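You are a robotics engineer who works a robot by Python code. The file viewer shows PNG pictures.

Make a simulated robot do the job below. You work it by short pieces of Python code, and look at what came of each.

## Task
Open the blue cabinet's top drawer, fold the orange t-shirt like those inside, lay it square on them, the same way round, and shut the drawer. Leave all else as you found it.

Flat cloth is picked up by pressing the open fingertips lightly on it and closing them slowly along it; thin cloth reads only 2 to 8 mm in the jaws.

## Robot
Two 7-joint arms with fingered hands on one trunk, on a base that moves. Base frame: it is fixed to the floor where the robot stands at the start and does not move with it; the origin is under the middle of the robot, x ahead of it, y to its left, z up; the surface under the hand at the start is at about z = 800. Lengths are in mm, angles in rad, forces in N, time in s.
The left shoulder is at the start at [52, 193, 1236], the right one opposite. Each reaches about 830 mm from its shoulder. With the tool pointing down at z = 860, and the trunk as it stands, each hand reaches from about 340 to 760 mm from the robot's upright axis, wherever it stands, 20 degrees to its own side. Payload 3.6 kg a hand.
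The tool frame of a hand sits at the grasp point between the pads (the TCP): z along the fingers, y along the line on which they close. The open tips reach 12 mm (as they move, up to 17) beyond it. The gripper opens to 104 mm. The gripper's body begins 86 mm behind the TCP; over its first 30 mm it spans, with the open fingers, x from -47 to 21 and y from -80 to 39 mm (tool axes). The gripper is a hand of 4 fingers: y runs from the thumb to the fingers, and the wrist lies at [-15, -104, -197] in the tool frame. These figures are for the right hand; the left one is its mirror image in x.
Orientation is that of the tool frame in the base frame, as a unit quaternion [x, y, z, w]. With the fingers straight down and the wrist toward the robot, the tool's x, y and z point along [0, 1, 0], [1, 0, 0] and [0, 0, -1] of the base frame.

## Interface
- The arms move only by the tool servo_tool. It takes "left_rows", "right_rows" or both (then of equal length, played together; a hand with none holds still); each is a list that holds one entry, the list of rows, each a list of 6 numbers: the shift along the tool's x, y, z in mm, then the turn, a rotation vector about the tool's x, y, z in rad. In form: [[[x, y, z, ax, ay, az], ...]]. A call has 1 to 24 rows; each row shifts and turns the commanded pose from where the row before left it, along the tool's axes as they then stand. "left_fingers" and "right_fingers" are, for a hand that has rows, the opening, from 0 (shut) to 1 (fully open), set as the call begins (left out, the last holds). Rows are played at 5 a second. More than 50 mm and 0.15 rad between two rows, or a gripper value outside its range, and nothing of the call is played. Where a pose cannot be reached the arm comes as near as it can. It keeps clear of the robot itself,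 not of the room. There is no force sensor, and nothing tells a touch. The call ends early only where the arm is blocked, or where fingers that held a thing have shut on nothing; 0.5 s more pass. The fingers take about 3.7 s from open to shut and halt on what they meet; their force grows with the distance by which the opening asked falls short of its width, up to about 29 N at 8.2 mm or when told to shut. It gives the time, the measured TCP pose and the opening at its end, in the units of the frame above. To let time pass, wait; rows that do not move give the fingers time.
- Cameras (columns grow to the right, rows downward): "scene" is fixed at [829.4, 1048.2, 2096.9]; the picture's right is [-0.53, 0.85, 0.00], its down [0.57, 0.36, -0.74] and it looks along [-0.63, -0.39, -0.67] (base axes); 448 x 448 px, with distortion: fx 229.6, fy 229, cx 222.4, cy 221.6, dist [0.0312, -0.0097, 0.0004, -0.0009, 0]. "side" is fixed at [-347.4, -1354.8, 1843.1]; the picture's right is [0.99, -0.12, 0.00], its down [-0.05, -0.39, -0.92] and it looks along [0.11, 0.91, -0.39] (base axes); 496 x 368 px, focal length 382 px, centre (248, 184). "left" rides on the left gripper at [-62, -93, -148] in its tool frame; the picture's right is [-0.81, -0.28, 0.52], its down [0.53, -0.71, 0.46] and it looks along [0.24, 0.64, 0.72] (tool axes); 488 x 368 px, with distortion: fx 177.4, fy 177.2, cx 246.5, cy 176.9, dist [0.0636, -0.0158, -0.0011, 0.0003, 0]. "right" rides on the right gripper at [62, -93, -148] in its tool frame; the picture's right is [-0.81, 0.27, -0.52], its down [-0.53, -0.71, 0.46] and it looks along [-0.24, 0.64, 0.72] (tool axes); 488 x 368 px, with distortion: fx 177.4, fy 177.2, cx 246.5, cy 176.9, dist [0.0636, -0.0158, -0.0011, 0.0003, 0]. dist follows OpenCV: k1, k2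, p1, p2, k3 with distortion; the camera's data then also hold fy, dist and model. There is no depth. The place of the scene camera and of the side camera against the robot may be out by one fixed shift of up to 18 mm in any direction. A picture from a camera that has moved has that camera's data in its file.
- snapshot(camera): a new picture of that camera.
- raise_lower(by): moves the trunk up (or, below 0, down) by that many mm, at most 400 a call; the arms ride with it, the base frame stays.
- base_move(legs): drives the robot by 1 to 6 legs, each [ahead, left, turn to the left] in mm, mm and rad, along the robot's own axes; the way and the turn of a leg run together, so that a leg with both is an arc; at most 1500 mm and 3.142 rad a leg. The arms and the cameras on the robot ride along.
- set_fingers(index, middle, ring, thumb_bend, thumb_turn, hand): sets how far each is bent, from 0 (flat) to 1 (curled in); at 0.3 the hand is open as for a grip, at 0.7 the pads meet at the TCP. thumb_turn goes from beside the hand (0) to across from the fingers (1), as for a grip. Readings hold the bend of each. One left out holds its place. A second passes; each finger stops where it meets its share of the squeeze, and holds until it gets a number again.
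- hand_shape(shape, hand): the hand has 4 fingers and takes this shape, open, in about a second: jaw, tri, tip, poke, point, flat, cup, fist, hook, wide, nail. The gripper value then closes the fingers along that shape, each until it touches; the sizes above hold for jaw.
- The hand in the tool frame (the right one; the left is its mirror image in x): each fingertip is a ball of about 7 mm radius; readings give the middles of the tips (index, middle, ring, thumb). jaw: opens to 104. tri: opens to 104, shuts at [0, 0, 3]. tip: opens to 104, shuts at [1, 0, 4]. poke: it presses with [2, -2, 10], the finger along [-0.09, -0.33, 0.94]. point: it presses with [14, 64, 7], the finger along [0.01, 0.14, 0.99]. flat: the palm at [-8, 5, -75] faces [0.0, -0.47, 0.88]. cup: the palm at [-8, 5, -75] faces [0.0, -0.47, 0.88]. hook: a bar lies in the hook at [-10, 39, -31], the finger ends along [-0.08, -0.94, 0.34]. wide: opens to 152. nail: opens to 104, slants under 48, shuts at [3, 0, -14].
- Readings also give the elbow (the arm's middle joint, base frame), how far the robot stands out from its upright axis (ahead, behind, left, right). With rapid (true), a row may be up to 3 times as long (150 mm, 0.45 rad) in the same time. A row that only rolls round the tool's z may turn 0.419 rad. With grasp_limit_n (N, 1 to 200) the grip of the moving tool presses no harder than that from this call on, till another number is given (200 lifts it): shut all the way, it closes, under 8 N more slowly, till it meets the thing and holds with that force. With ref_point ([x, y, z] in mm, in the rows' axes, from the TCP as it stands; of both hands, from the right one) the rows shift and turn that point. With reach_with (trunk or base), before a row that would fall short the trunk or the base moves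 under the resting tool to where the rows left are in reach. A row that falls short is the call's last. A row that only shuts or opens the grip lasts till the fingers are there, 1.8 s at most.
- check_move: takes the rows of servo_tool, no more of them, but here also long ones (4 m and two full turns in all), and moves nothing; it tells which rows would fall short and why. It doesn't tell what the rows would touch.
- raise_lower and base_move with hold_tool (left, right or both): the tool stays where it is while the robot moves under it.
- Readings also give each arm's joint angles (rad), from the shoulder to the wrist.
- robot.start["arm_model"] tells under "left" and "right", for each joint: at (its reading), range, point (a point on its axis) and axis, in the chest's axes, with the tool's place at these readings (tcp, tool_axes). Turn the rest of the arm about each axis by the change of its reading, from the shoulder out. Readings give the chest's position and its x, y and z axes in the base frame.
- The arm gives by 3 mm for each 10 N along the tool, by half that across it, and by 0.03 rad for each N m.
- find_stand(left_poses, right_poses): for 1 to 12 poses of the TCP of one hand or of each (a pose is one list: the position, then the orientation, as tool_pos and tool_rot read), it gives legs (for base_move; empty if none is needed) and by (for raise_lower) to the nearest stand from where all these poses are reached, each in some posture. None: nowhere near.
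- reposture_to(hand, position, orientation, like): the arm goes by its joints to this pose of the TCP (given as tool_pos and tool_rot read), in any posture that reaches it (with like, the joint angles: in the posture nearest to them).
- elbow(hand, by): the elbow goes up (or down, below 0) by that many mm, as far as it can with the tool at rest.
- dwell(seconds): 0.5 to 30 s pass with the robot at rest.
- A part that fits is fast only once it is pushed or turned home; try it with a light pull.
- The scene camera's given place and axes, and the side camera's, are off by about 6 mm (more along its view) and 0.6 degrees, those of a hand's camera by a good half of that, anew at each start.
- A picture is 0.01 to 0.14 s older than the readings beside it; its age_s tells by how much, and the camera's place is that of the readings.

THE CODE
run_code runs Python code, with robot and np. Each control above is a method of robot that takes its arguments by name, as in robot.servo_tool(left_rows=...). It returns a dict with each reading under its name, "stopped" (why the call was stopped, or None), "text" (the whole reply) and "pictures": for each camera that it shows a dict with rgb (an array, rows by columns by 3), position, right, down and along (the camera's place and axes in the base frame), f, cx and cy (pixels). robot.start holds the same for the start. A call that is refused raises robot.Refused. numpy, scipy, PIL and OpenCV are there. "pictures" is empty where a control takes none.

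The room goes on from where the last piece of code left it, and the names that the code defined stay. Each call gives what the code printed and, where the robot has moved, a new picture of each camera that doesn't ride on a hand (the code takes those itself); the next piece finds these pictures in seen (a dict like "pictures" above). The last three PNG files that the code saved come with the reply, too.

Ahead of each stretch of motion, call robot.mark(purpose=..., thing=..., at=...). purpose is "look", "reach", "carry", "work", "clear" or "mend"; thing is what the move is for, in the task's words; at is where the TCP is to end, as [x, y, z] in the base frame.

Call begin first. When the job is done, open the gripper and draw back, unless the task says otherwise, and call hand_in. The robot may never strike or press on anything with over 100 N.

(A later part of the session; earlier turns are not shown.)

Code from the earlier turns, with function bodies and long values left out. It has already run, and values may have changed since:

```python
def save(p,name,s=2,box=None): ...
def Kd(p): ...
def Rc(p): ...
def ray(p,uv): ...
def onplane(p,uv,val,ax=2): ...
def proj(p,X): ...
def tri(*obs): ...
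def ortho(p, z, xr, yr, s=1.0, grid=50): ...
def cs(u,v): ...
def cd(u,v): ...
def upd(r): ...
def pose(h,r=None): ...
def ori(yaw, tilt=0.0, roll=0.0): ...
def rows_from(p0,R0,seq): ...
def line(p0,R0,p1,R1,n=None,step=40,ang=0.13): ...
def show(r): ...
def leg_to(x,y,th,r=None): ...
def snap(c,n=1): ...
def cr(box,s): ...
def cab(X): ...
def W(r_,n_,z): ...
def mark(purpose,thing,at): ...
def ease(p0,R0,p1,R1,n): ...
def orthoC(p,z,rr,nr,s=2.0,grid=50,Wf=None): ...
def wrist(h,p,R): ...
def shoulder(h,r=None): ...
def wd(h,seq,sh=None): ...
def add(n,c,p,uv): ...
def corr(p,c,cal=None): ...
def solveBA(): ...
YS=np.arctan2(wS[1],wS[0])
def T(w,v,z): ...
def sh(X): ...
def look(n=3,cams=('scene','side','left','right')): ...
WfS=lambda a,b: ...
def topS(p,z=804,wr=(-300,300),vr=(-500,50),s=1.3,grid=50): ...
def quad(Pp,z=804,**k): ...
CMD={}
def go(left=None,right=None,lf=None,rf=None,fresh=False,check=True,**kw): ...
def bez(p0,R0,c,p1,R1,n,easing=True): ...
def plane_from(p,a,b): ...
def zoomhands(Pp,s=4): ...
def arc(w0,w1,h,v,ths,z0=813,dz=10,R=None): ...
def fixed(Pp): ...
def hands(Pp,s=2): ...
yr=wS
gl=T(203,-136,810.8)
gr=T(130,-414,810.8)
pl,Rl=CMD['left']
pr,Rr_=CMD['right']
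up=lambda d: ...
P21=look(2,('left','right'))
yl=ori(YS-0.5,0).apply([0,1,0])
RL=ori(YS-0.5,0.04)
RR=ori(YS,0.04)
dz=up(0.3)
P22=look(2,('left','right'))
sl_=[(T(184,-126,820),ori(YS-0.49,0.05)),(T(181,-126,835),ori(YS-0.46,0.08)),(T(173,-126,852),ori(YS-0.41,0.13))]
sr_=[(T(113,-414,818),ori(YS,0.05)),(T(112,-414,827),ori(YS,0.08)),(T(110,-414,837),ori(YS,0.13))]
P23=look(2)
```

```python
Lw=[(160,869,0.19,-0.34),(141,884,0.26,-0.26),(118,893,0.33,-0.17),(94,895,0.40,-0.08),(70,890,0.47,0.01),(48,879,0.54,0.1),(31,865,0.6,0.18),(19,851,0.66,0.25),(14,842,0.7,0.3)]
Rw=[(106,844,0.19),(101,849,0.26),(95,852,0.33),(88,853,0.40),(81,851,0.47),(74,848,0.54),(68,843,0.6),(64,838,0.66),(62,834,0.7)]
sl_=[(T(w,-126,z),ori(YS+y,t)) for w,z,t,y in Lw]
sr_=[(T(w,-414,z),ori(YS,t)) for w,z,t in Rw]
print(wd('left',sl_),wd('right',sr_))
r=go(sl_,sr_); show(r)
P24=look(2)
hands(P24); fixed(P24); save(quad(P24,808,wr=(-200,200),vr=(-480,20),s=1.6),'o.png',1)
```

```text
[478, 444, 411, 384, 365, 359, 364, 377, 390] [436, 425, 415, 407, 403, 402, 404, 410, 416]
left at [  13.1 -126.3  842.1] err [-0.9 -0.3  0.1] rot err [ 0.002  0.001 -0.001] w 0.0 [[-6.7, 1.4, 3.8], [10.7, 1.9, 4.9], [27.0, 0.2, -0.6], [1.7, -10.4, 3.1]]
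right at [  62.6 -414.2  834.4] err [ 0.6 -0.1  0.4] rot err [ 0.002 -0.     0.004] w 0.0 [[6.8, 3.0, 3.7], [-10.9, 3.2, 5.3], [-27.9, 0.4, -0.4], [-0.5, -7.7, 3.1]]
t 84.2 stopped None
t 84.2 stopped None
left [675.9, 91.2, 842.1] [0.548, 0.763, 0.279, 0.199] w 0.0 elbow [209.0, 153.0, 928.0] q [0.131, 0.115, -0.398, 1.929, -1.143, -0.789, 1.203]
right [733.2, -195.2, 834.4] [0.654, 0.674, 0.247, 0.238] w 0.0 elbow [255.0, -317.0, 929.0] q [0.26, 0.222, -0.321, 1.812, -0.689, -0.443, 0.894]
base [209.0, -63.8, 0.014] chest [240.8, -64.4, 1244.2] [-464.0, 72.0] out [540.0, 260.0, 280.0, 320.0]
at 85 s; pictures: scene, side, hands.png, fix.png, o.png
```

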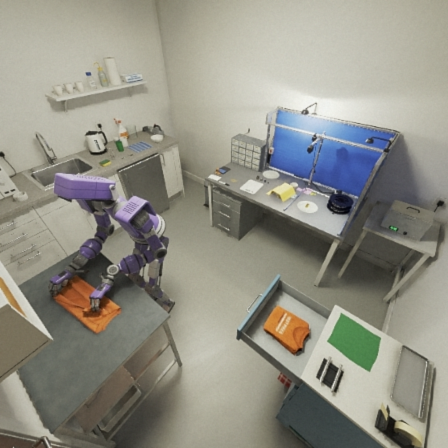

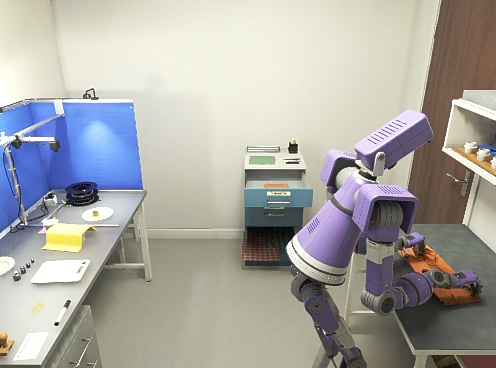

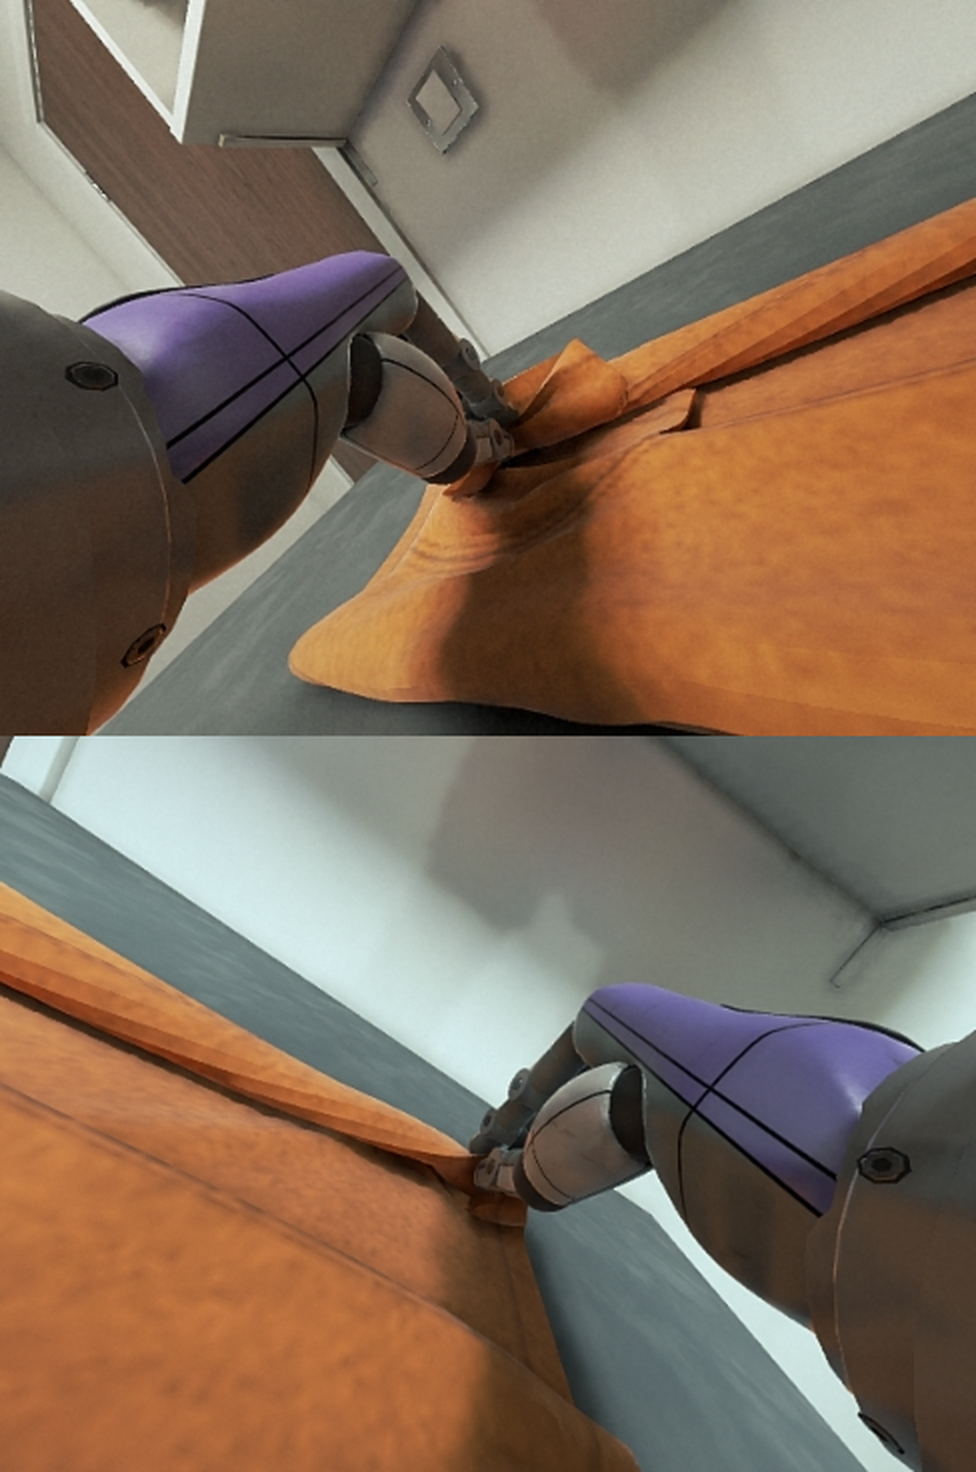

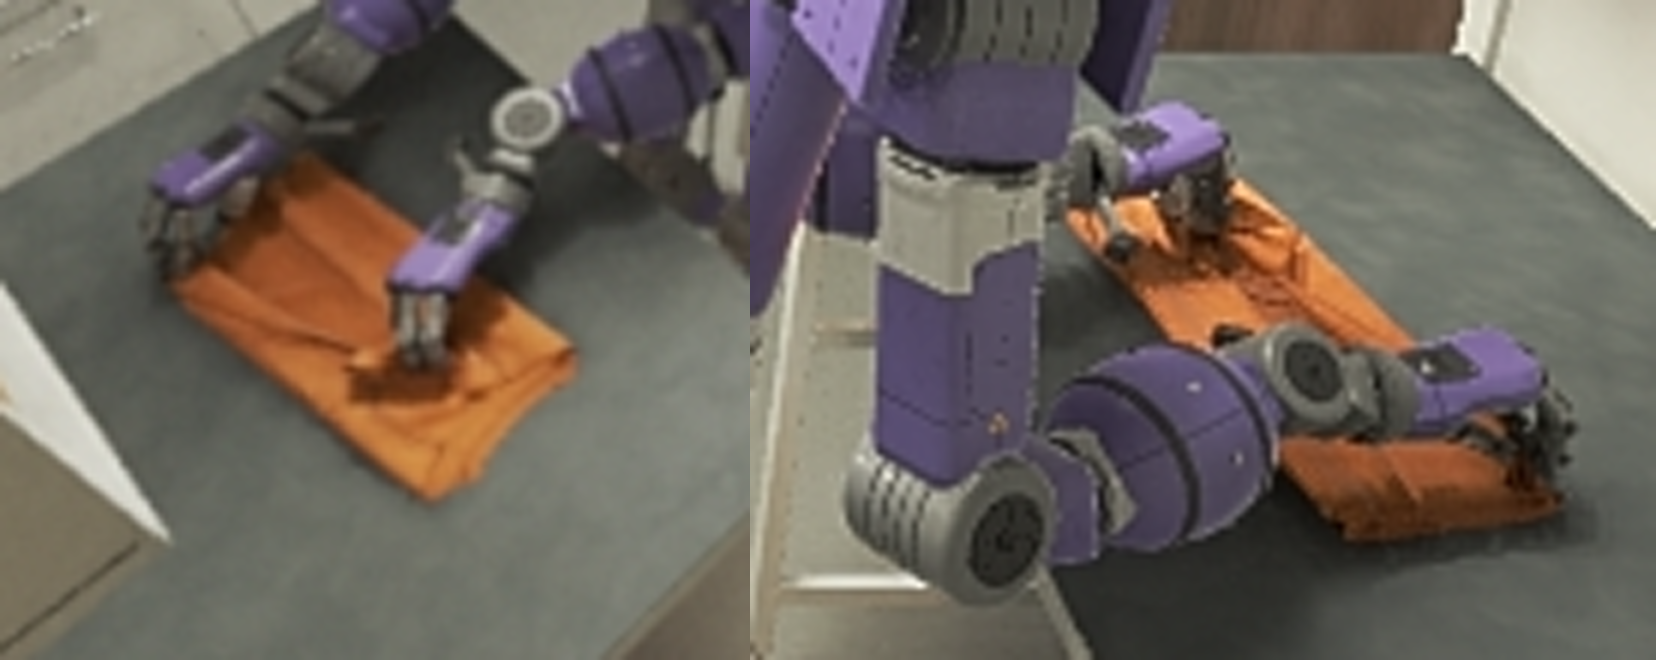

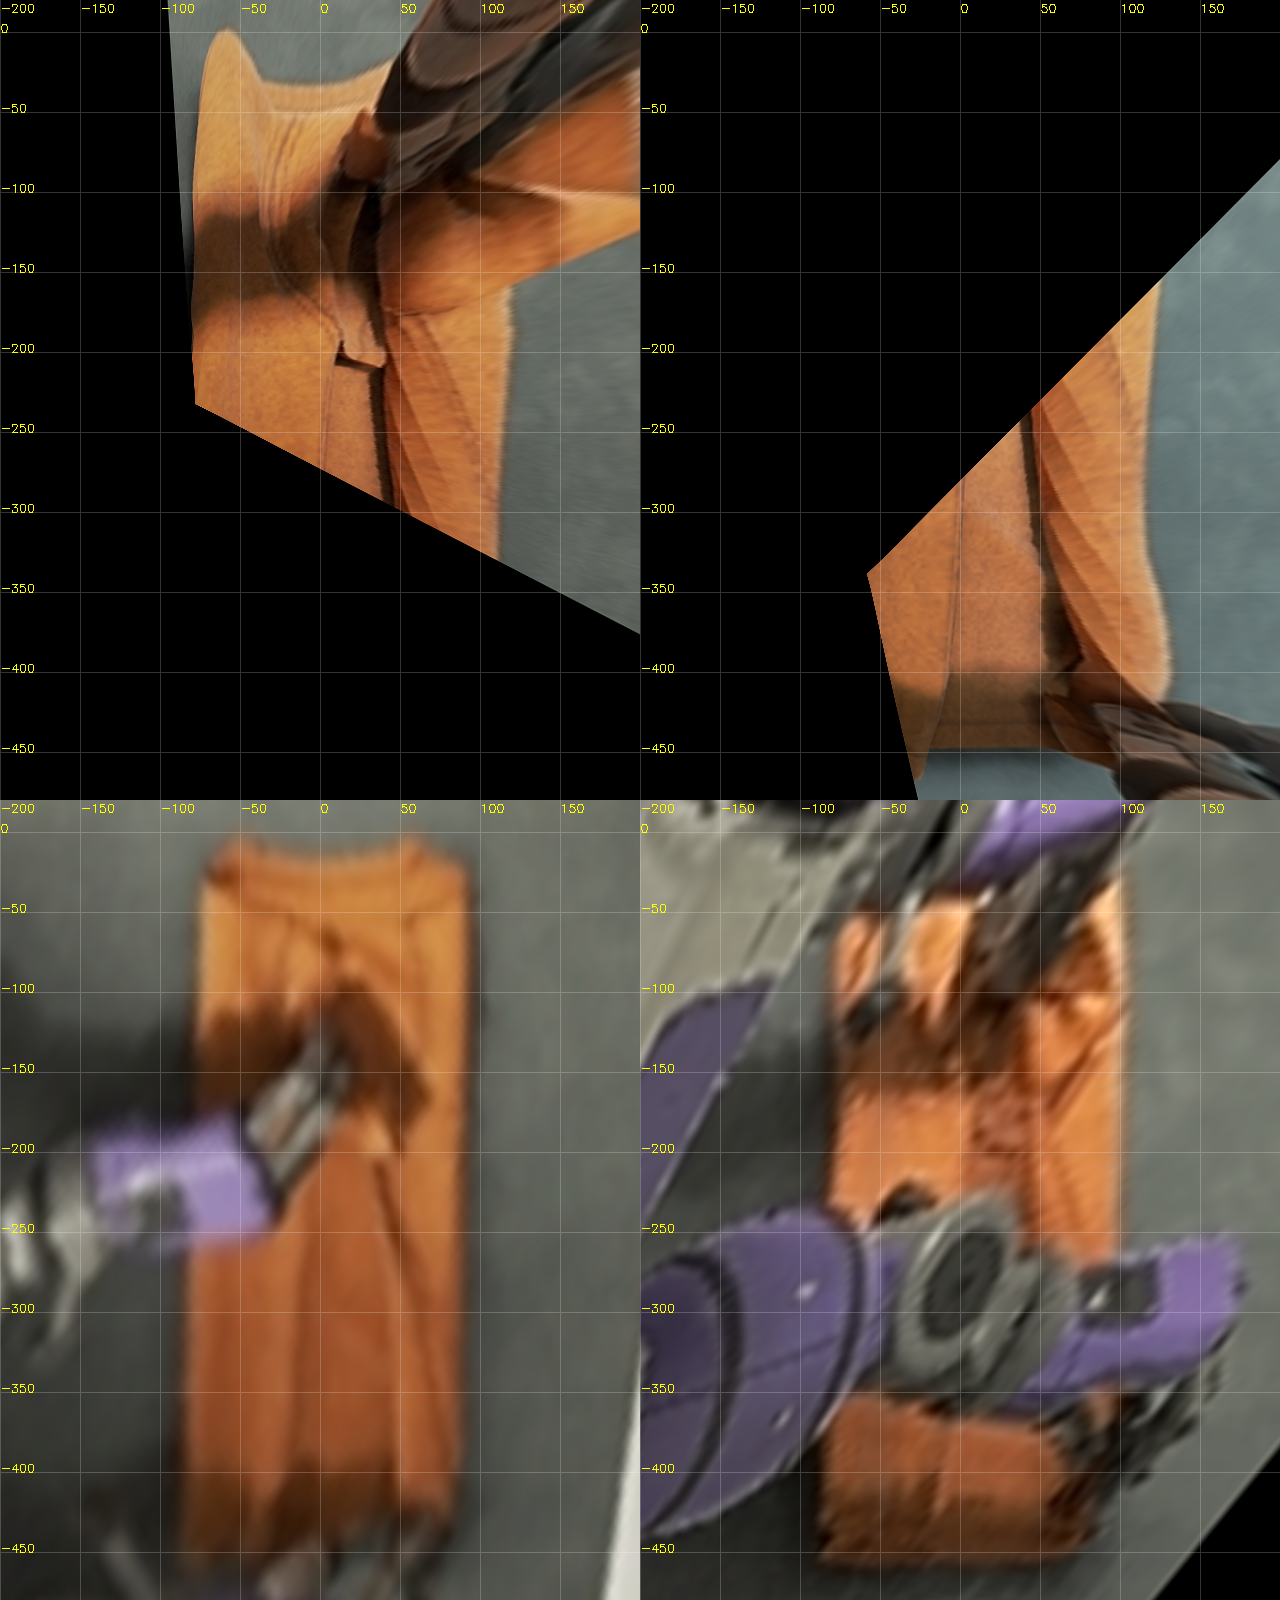

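```python
mark('clear',"let go of the t-shirt's far flap",T(-17,-135,831))
Lw=[(11,840,0.62),(7,838,0.5),(2,836,0.37),(-3,834,0.24),(-8,833,0.11),(-12,832,-0.01),(-15,831.5,-0.1),(-17,831.3,-0.15)]
Rw=[(60,833,0.62),(56,832,0.5),(51,830.5,0.37),(46,829,0.24),(41,828,0.11),(36,827.5,-0.01),(32,827,-0.1),(30,827,-0.15)]
r=go([(T(w,-126+(w-14)*0.3,z),ori(YS+0.3,t)) for w,z,t in Lw],[(T(w,-414,z),ori(YS,t)) for w,z,t in Rw],0.41,0.36)
P25=look(2)
hands(P25); fixed(P25); save(quad(P25,810,wr=(-200,200),vr=(-480,20),s=1.6),'o.png',1)
```

```text
left at [ -18.  -136.2  831.4] err [-0.9 -1.   0.1] rot err [ 0.001 -0.002 -0.003] w 42.8 [[-6.7, 28.2, 3.9], [11.6, 29.2, 3.7], [26.4, 29.0, -0.3], [0.6, -28.7, 2.3]]
right at [  29.9 -413.5  828. ] err [-0.1  0.5  1. ] rot err [ 0.001 -0.001  0.001] w 38.8 [[5.3, 26.0, 3.6], [-11.8, 26.2, 3.2], [-27.7, 25.6, 0.2], [-0.3, -26.8, 3.1]]
t 87.3 stopped None
at 87 s; pictures: scene, side, hands.png, fix.png, o.png
```

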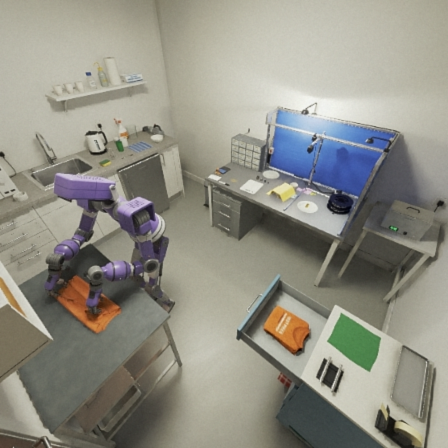

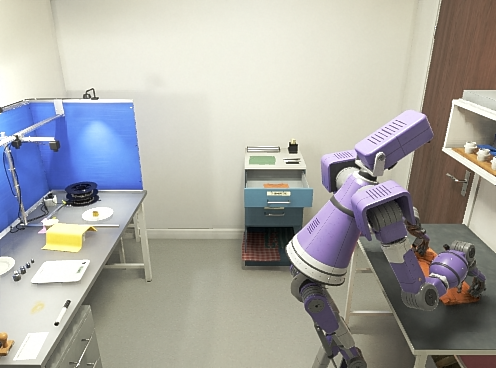

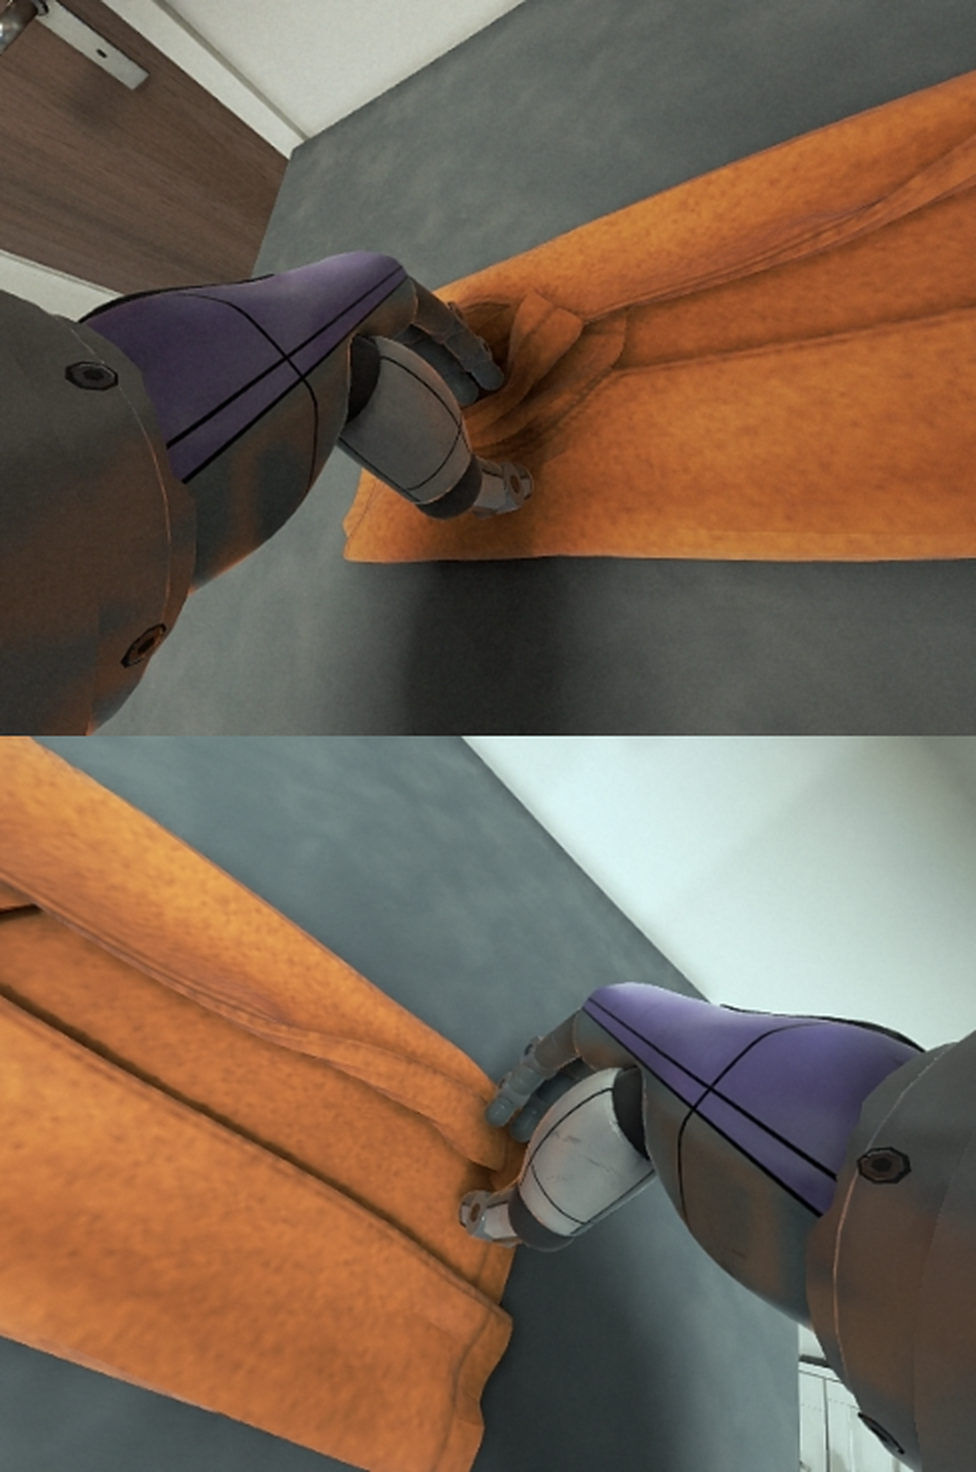

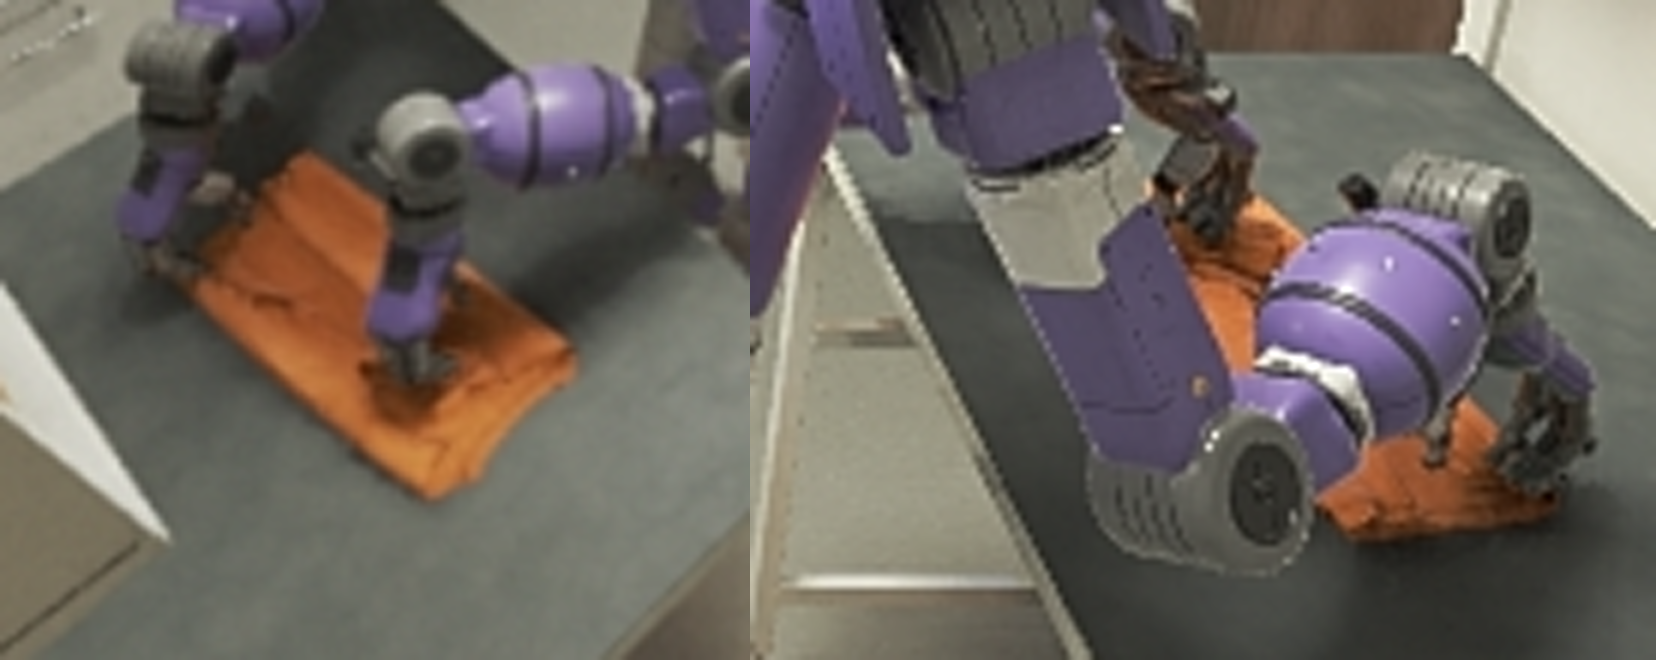

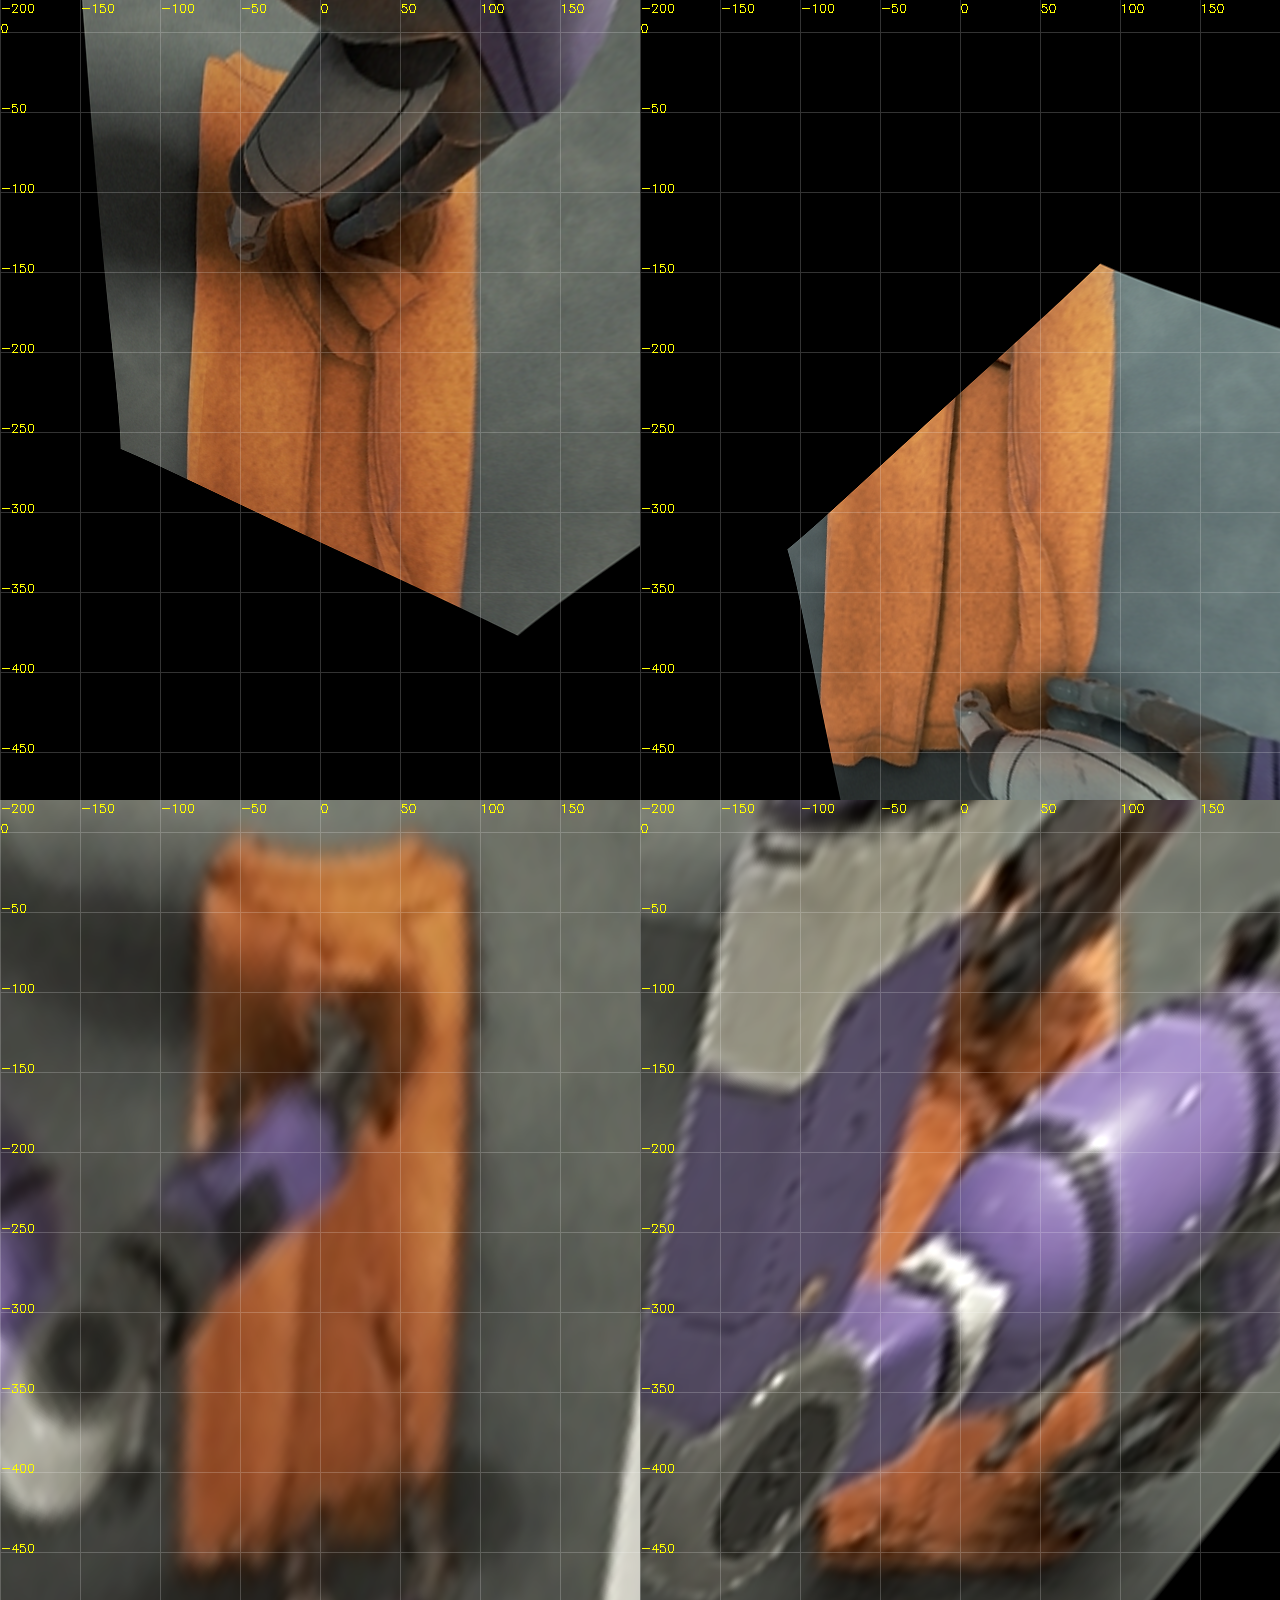

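```python
mark('work',"smooth the t-shirt's far flap",T(-42,-148,831))
r=go([(T(-17-d*0.87,-135-d*0.45,831.3),ori(YS+0.3,-0.15)) for d in (4,12,21,28)],[(T(30-d,-414,827.5),ori(YS,-0.15)) for d in (4,12,21,28)])
P26=look(2)
hands(P26); save(quad(P26,810,wr=(-200,200),vr=(-480,20),s=1.6),'o.png',1)
```

```text
left at [ -42.  -147.9  831.7] err [-0.6 -0.3  0.4] rot err [ 0.001 -0.005 -0.001] w 42.8 [[-6.7, 28.2, 3.9], [11.6, 29.2, 3.7], [26.4, 29.0, -0.3], [0.6, -28.7, 2.3]]
right at [   2.2 -414.   828.4] err [0.2 0.  0.9] rot err [ 0.002 -0.003 -0.002] w 38.8 [[5.3, 26.0, 3.6], [-11.8, 26.2, 3.2], [-27.7, 25.6, 0.2], [-0.3, -26.8, 3.1]]
t 88.5 stopped None
at 89 s; pictures: scene, side, hands.png, o.png
```

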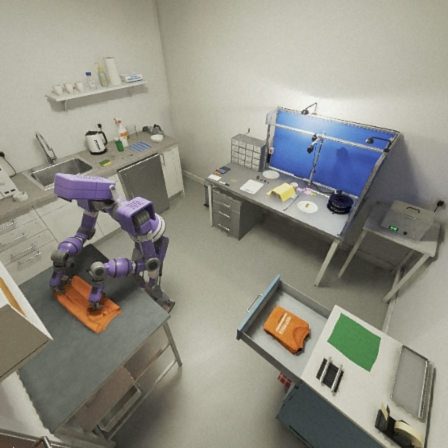

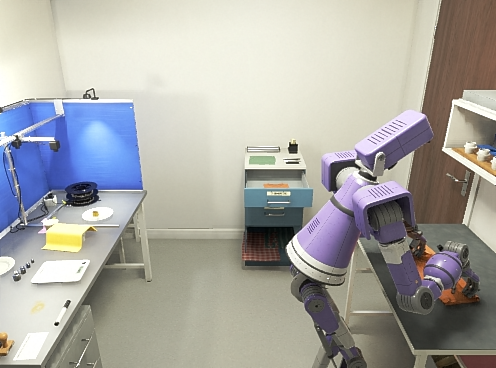

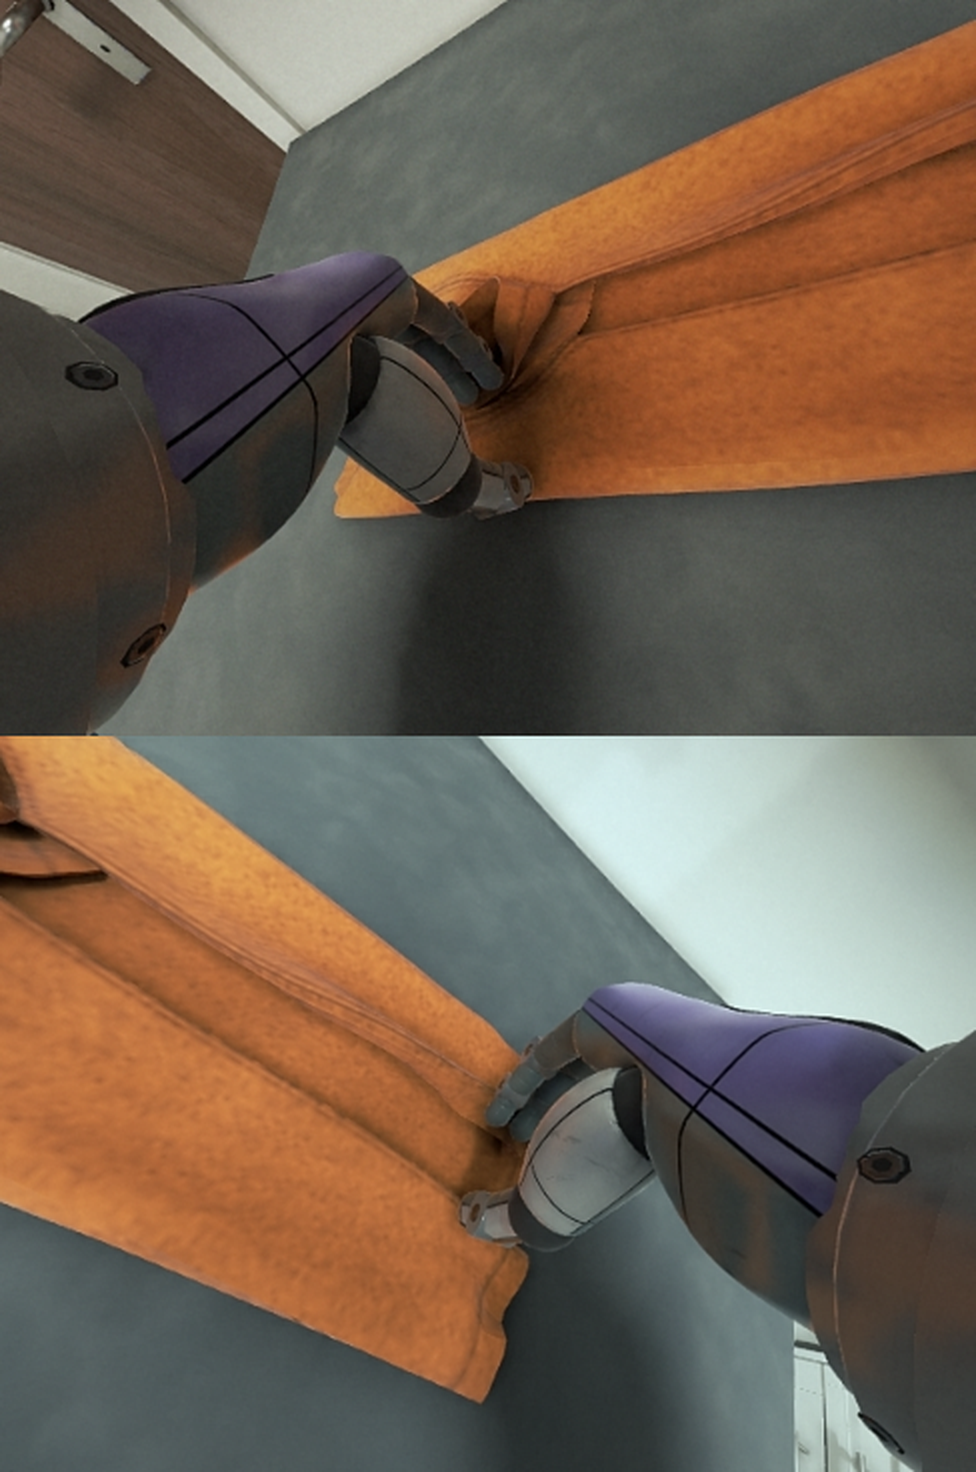

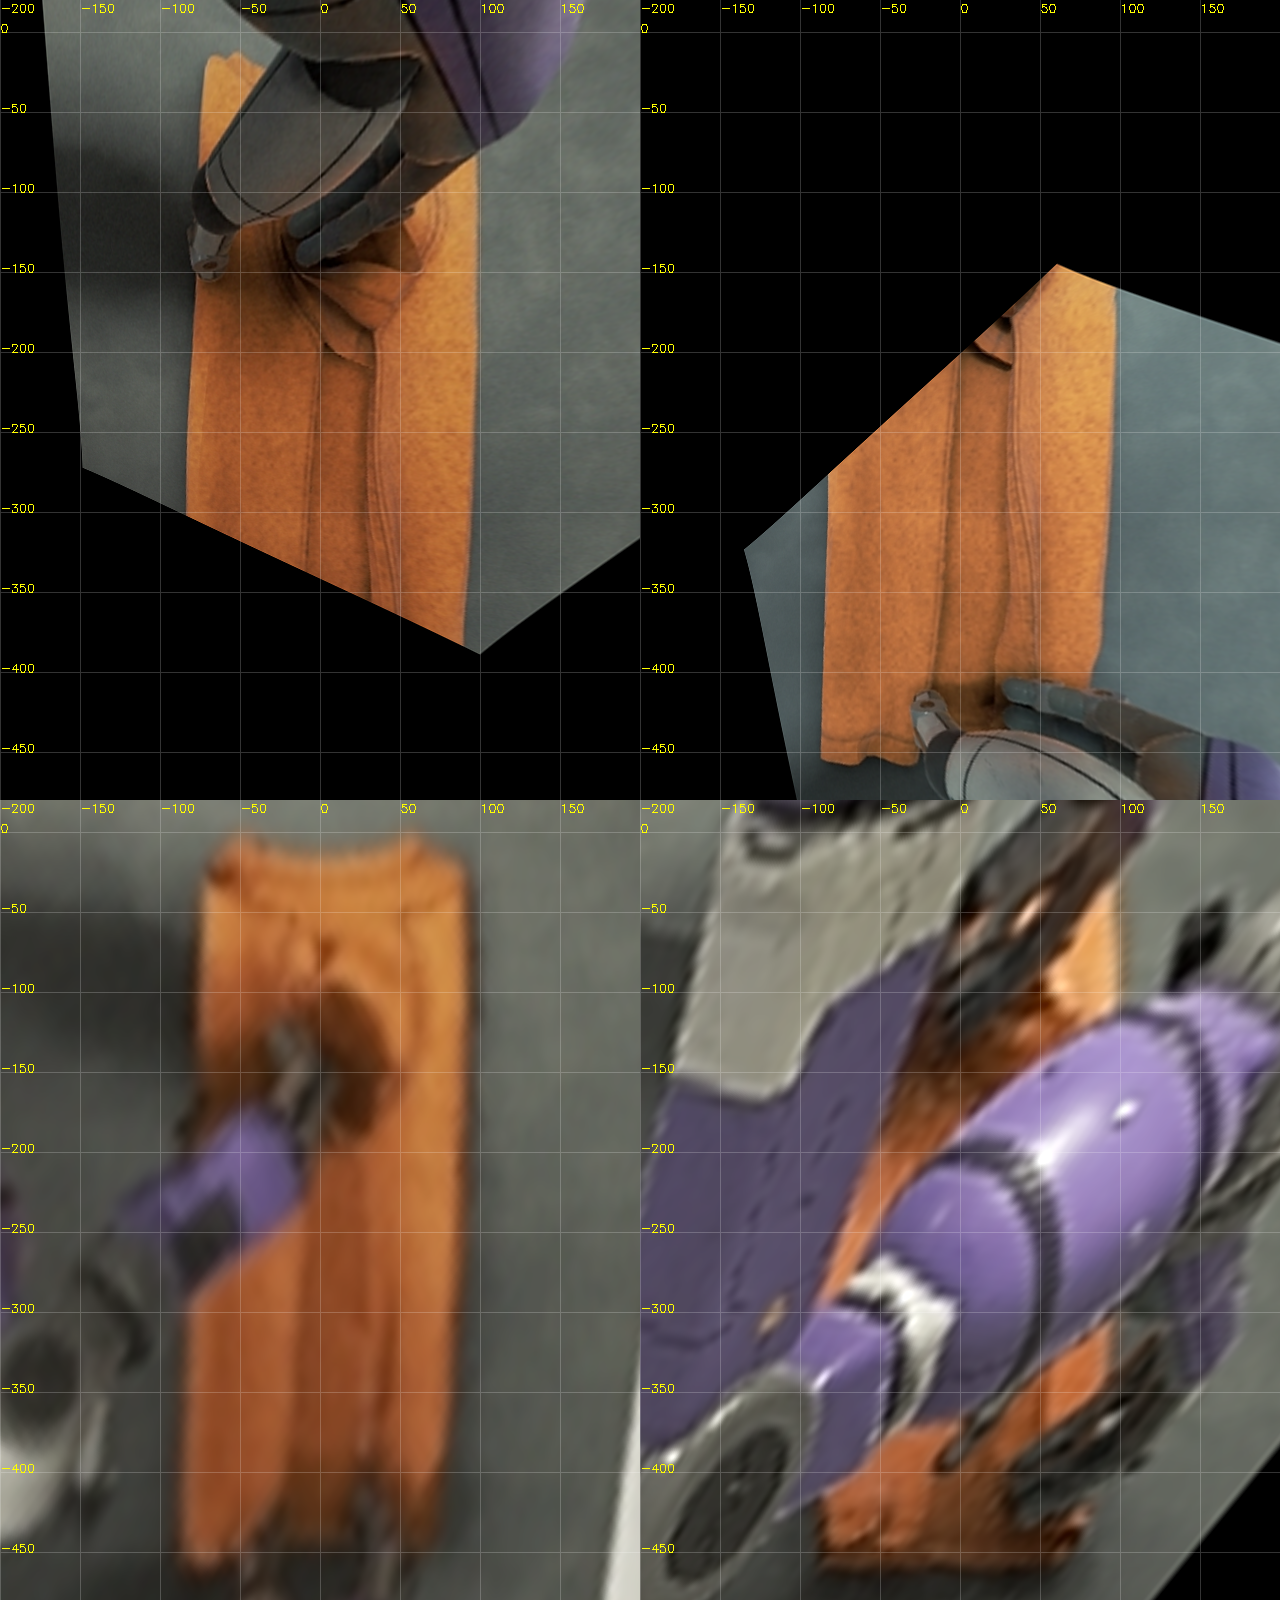

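```python
sl_=[(T(-17-d*0.87,-135-d*0.45,z),ori(YS+0.3,-0.15)) for d,z in ((34,831.3),(43,831.3),(52,831.3),(60,832),(66,838),(68,852))]
sr_=[(T(30-d,-414,z),ori(YS,-0.15)) for d,z in ((33,827.3),(39,827.3),(45,827.3),(51,828),(56,835),(58,850))]
r=go(sl_,sr_)
P27=look(2)
hands(P27); save(quad(P27,810,wr=(-200,200),vr=(-480,20),s=1.6),'o.png',1)
```

```text
left at [ -77.3 -165.8  852.3] err [-1.1 -0.3  0.3] rot err [ 0.001 -0.005 -0.001] w 42.8 [[-6.7, 28.2, 3.9], [11.6, 29.2, 3.7], [26.4, 29.0, -0.3], [0.6, -28.7, 2.3]]
right at [ -28.2 -414.   850.5] err [-0.2  0.   0.5] rot err [ 0.002 -0.003  0.001] w 38.8 [[5.3, 26.0, 3.6], [-11.8, 26.2, 3.2], [-27.7, 25.6, 0.2], [-0.3, -26.8, 3.1]]
t 90.7 stopped None
at 91 s; pictures: scene, side, hands.png, o.png
```

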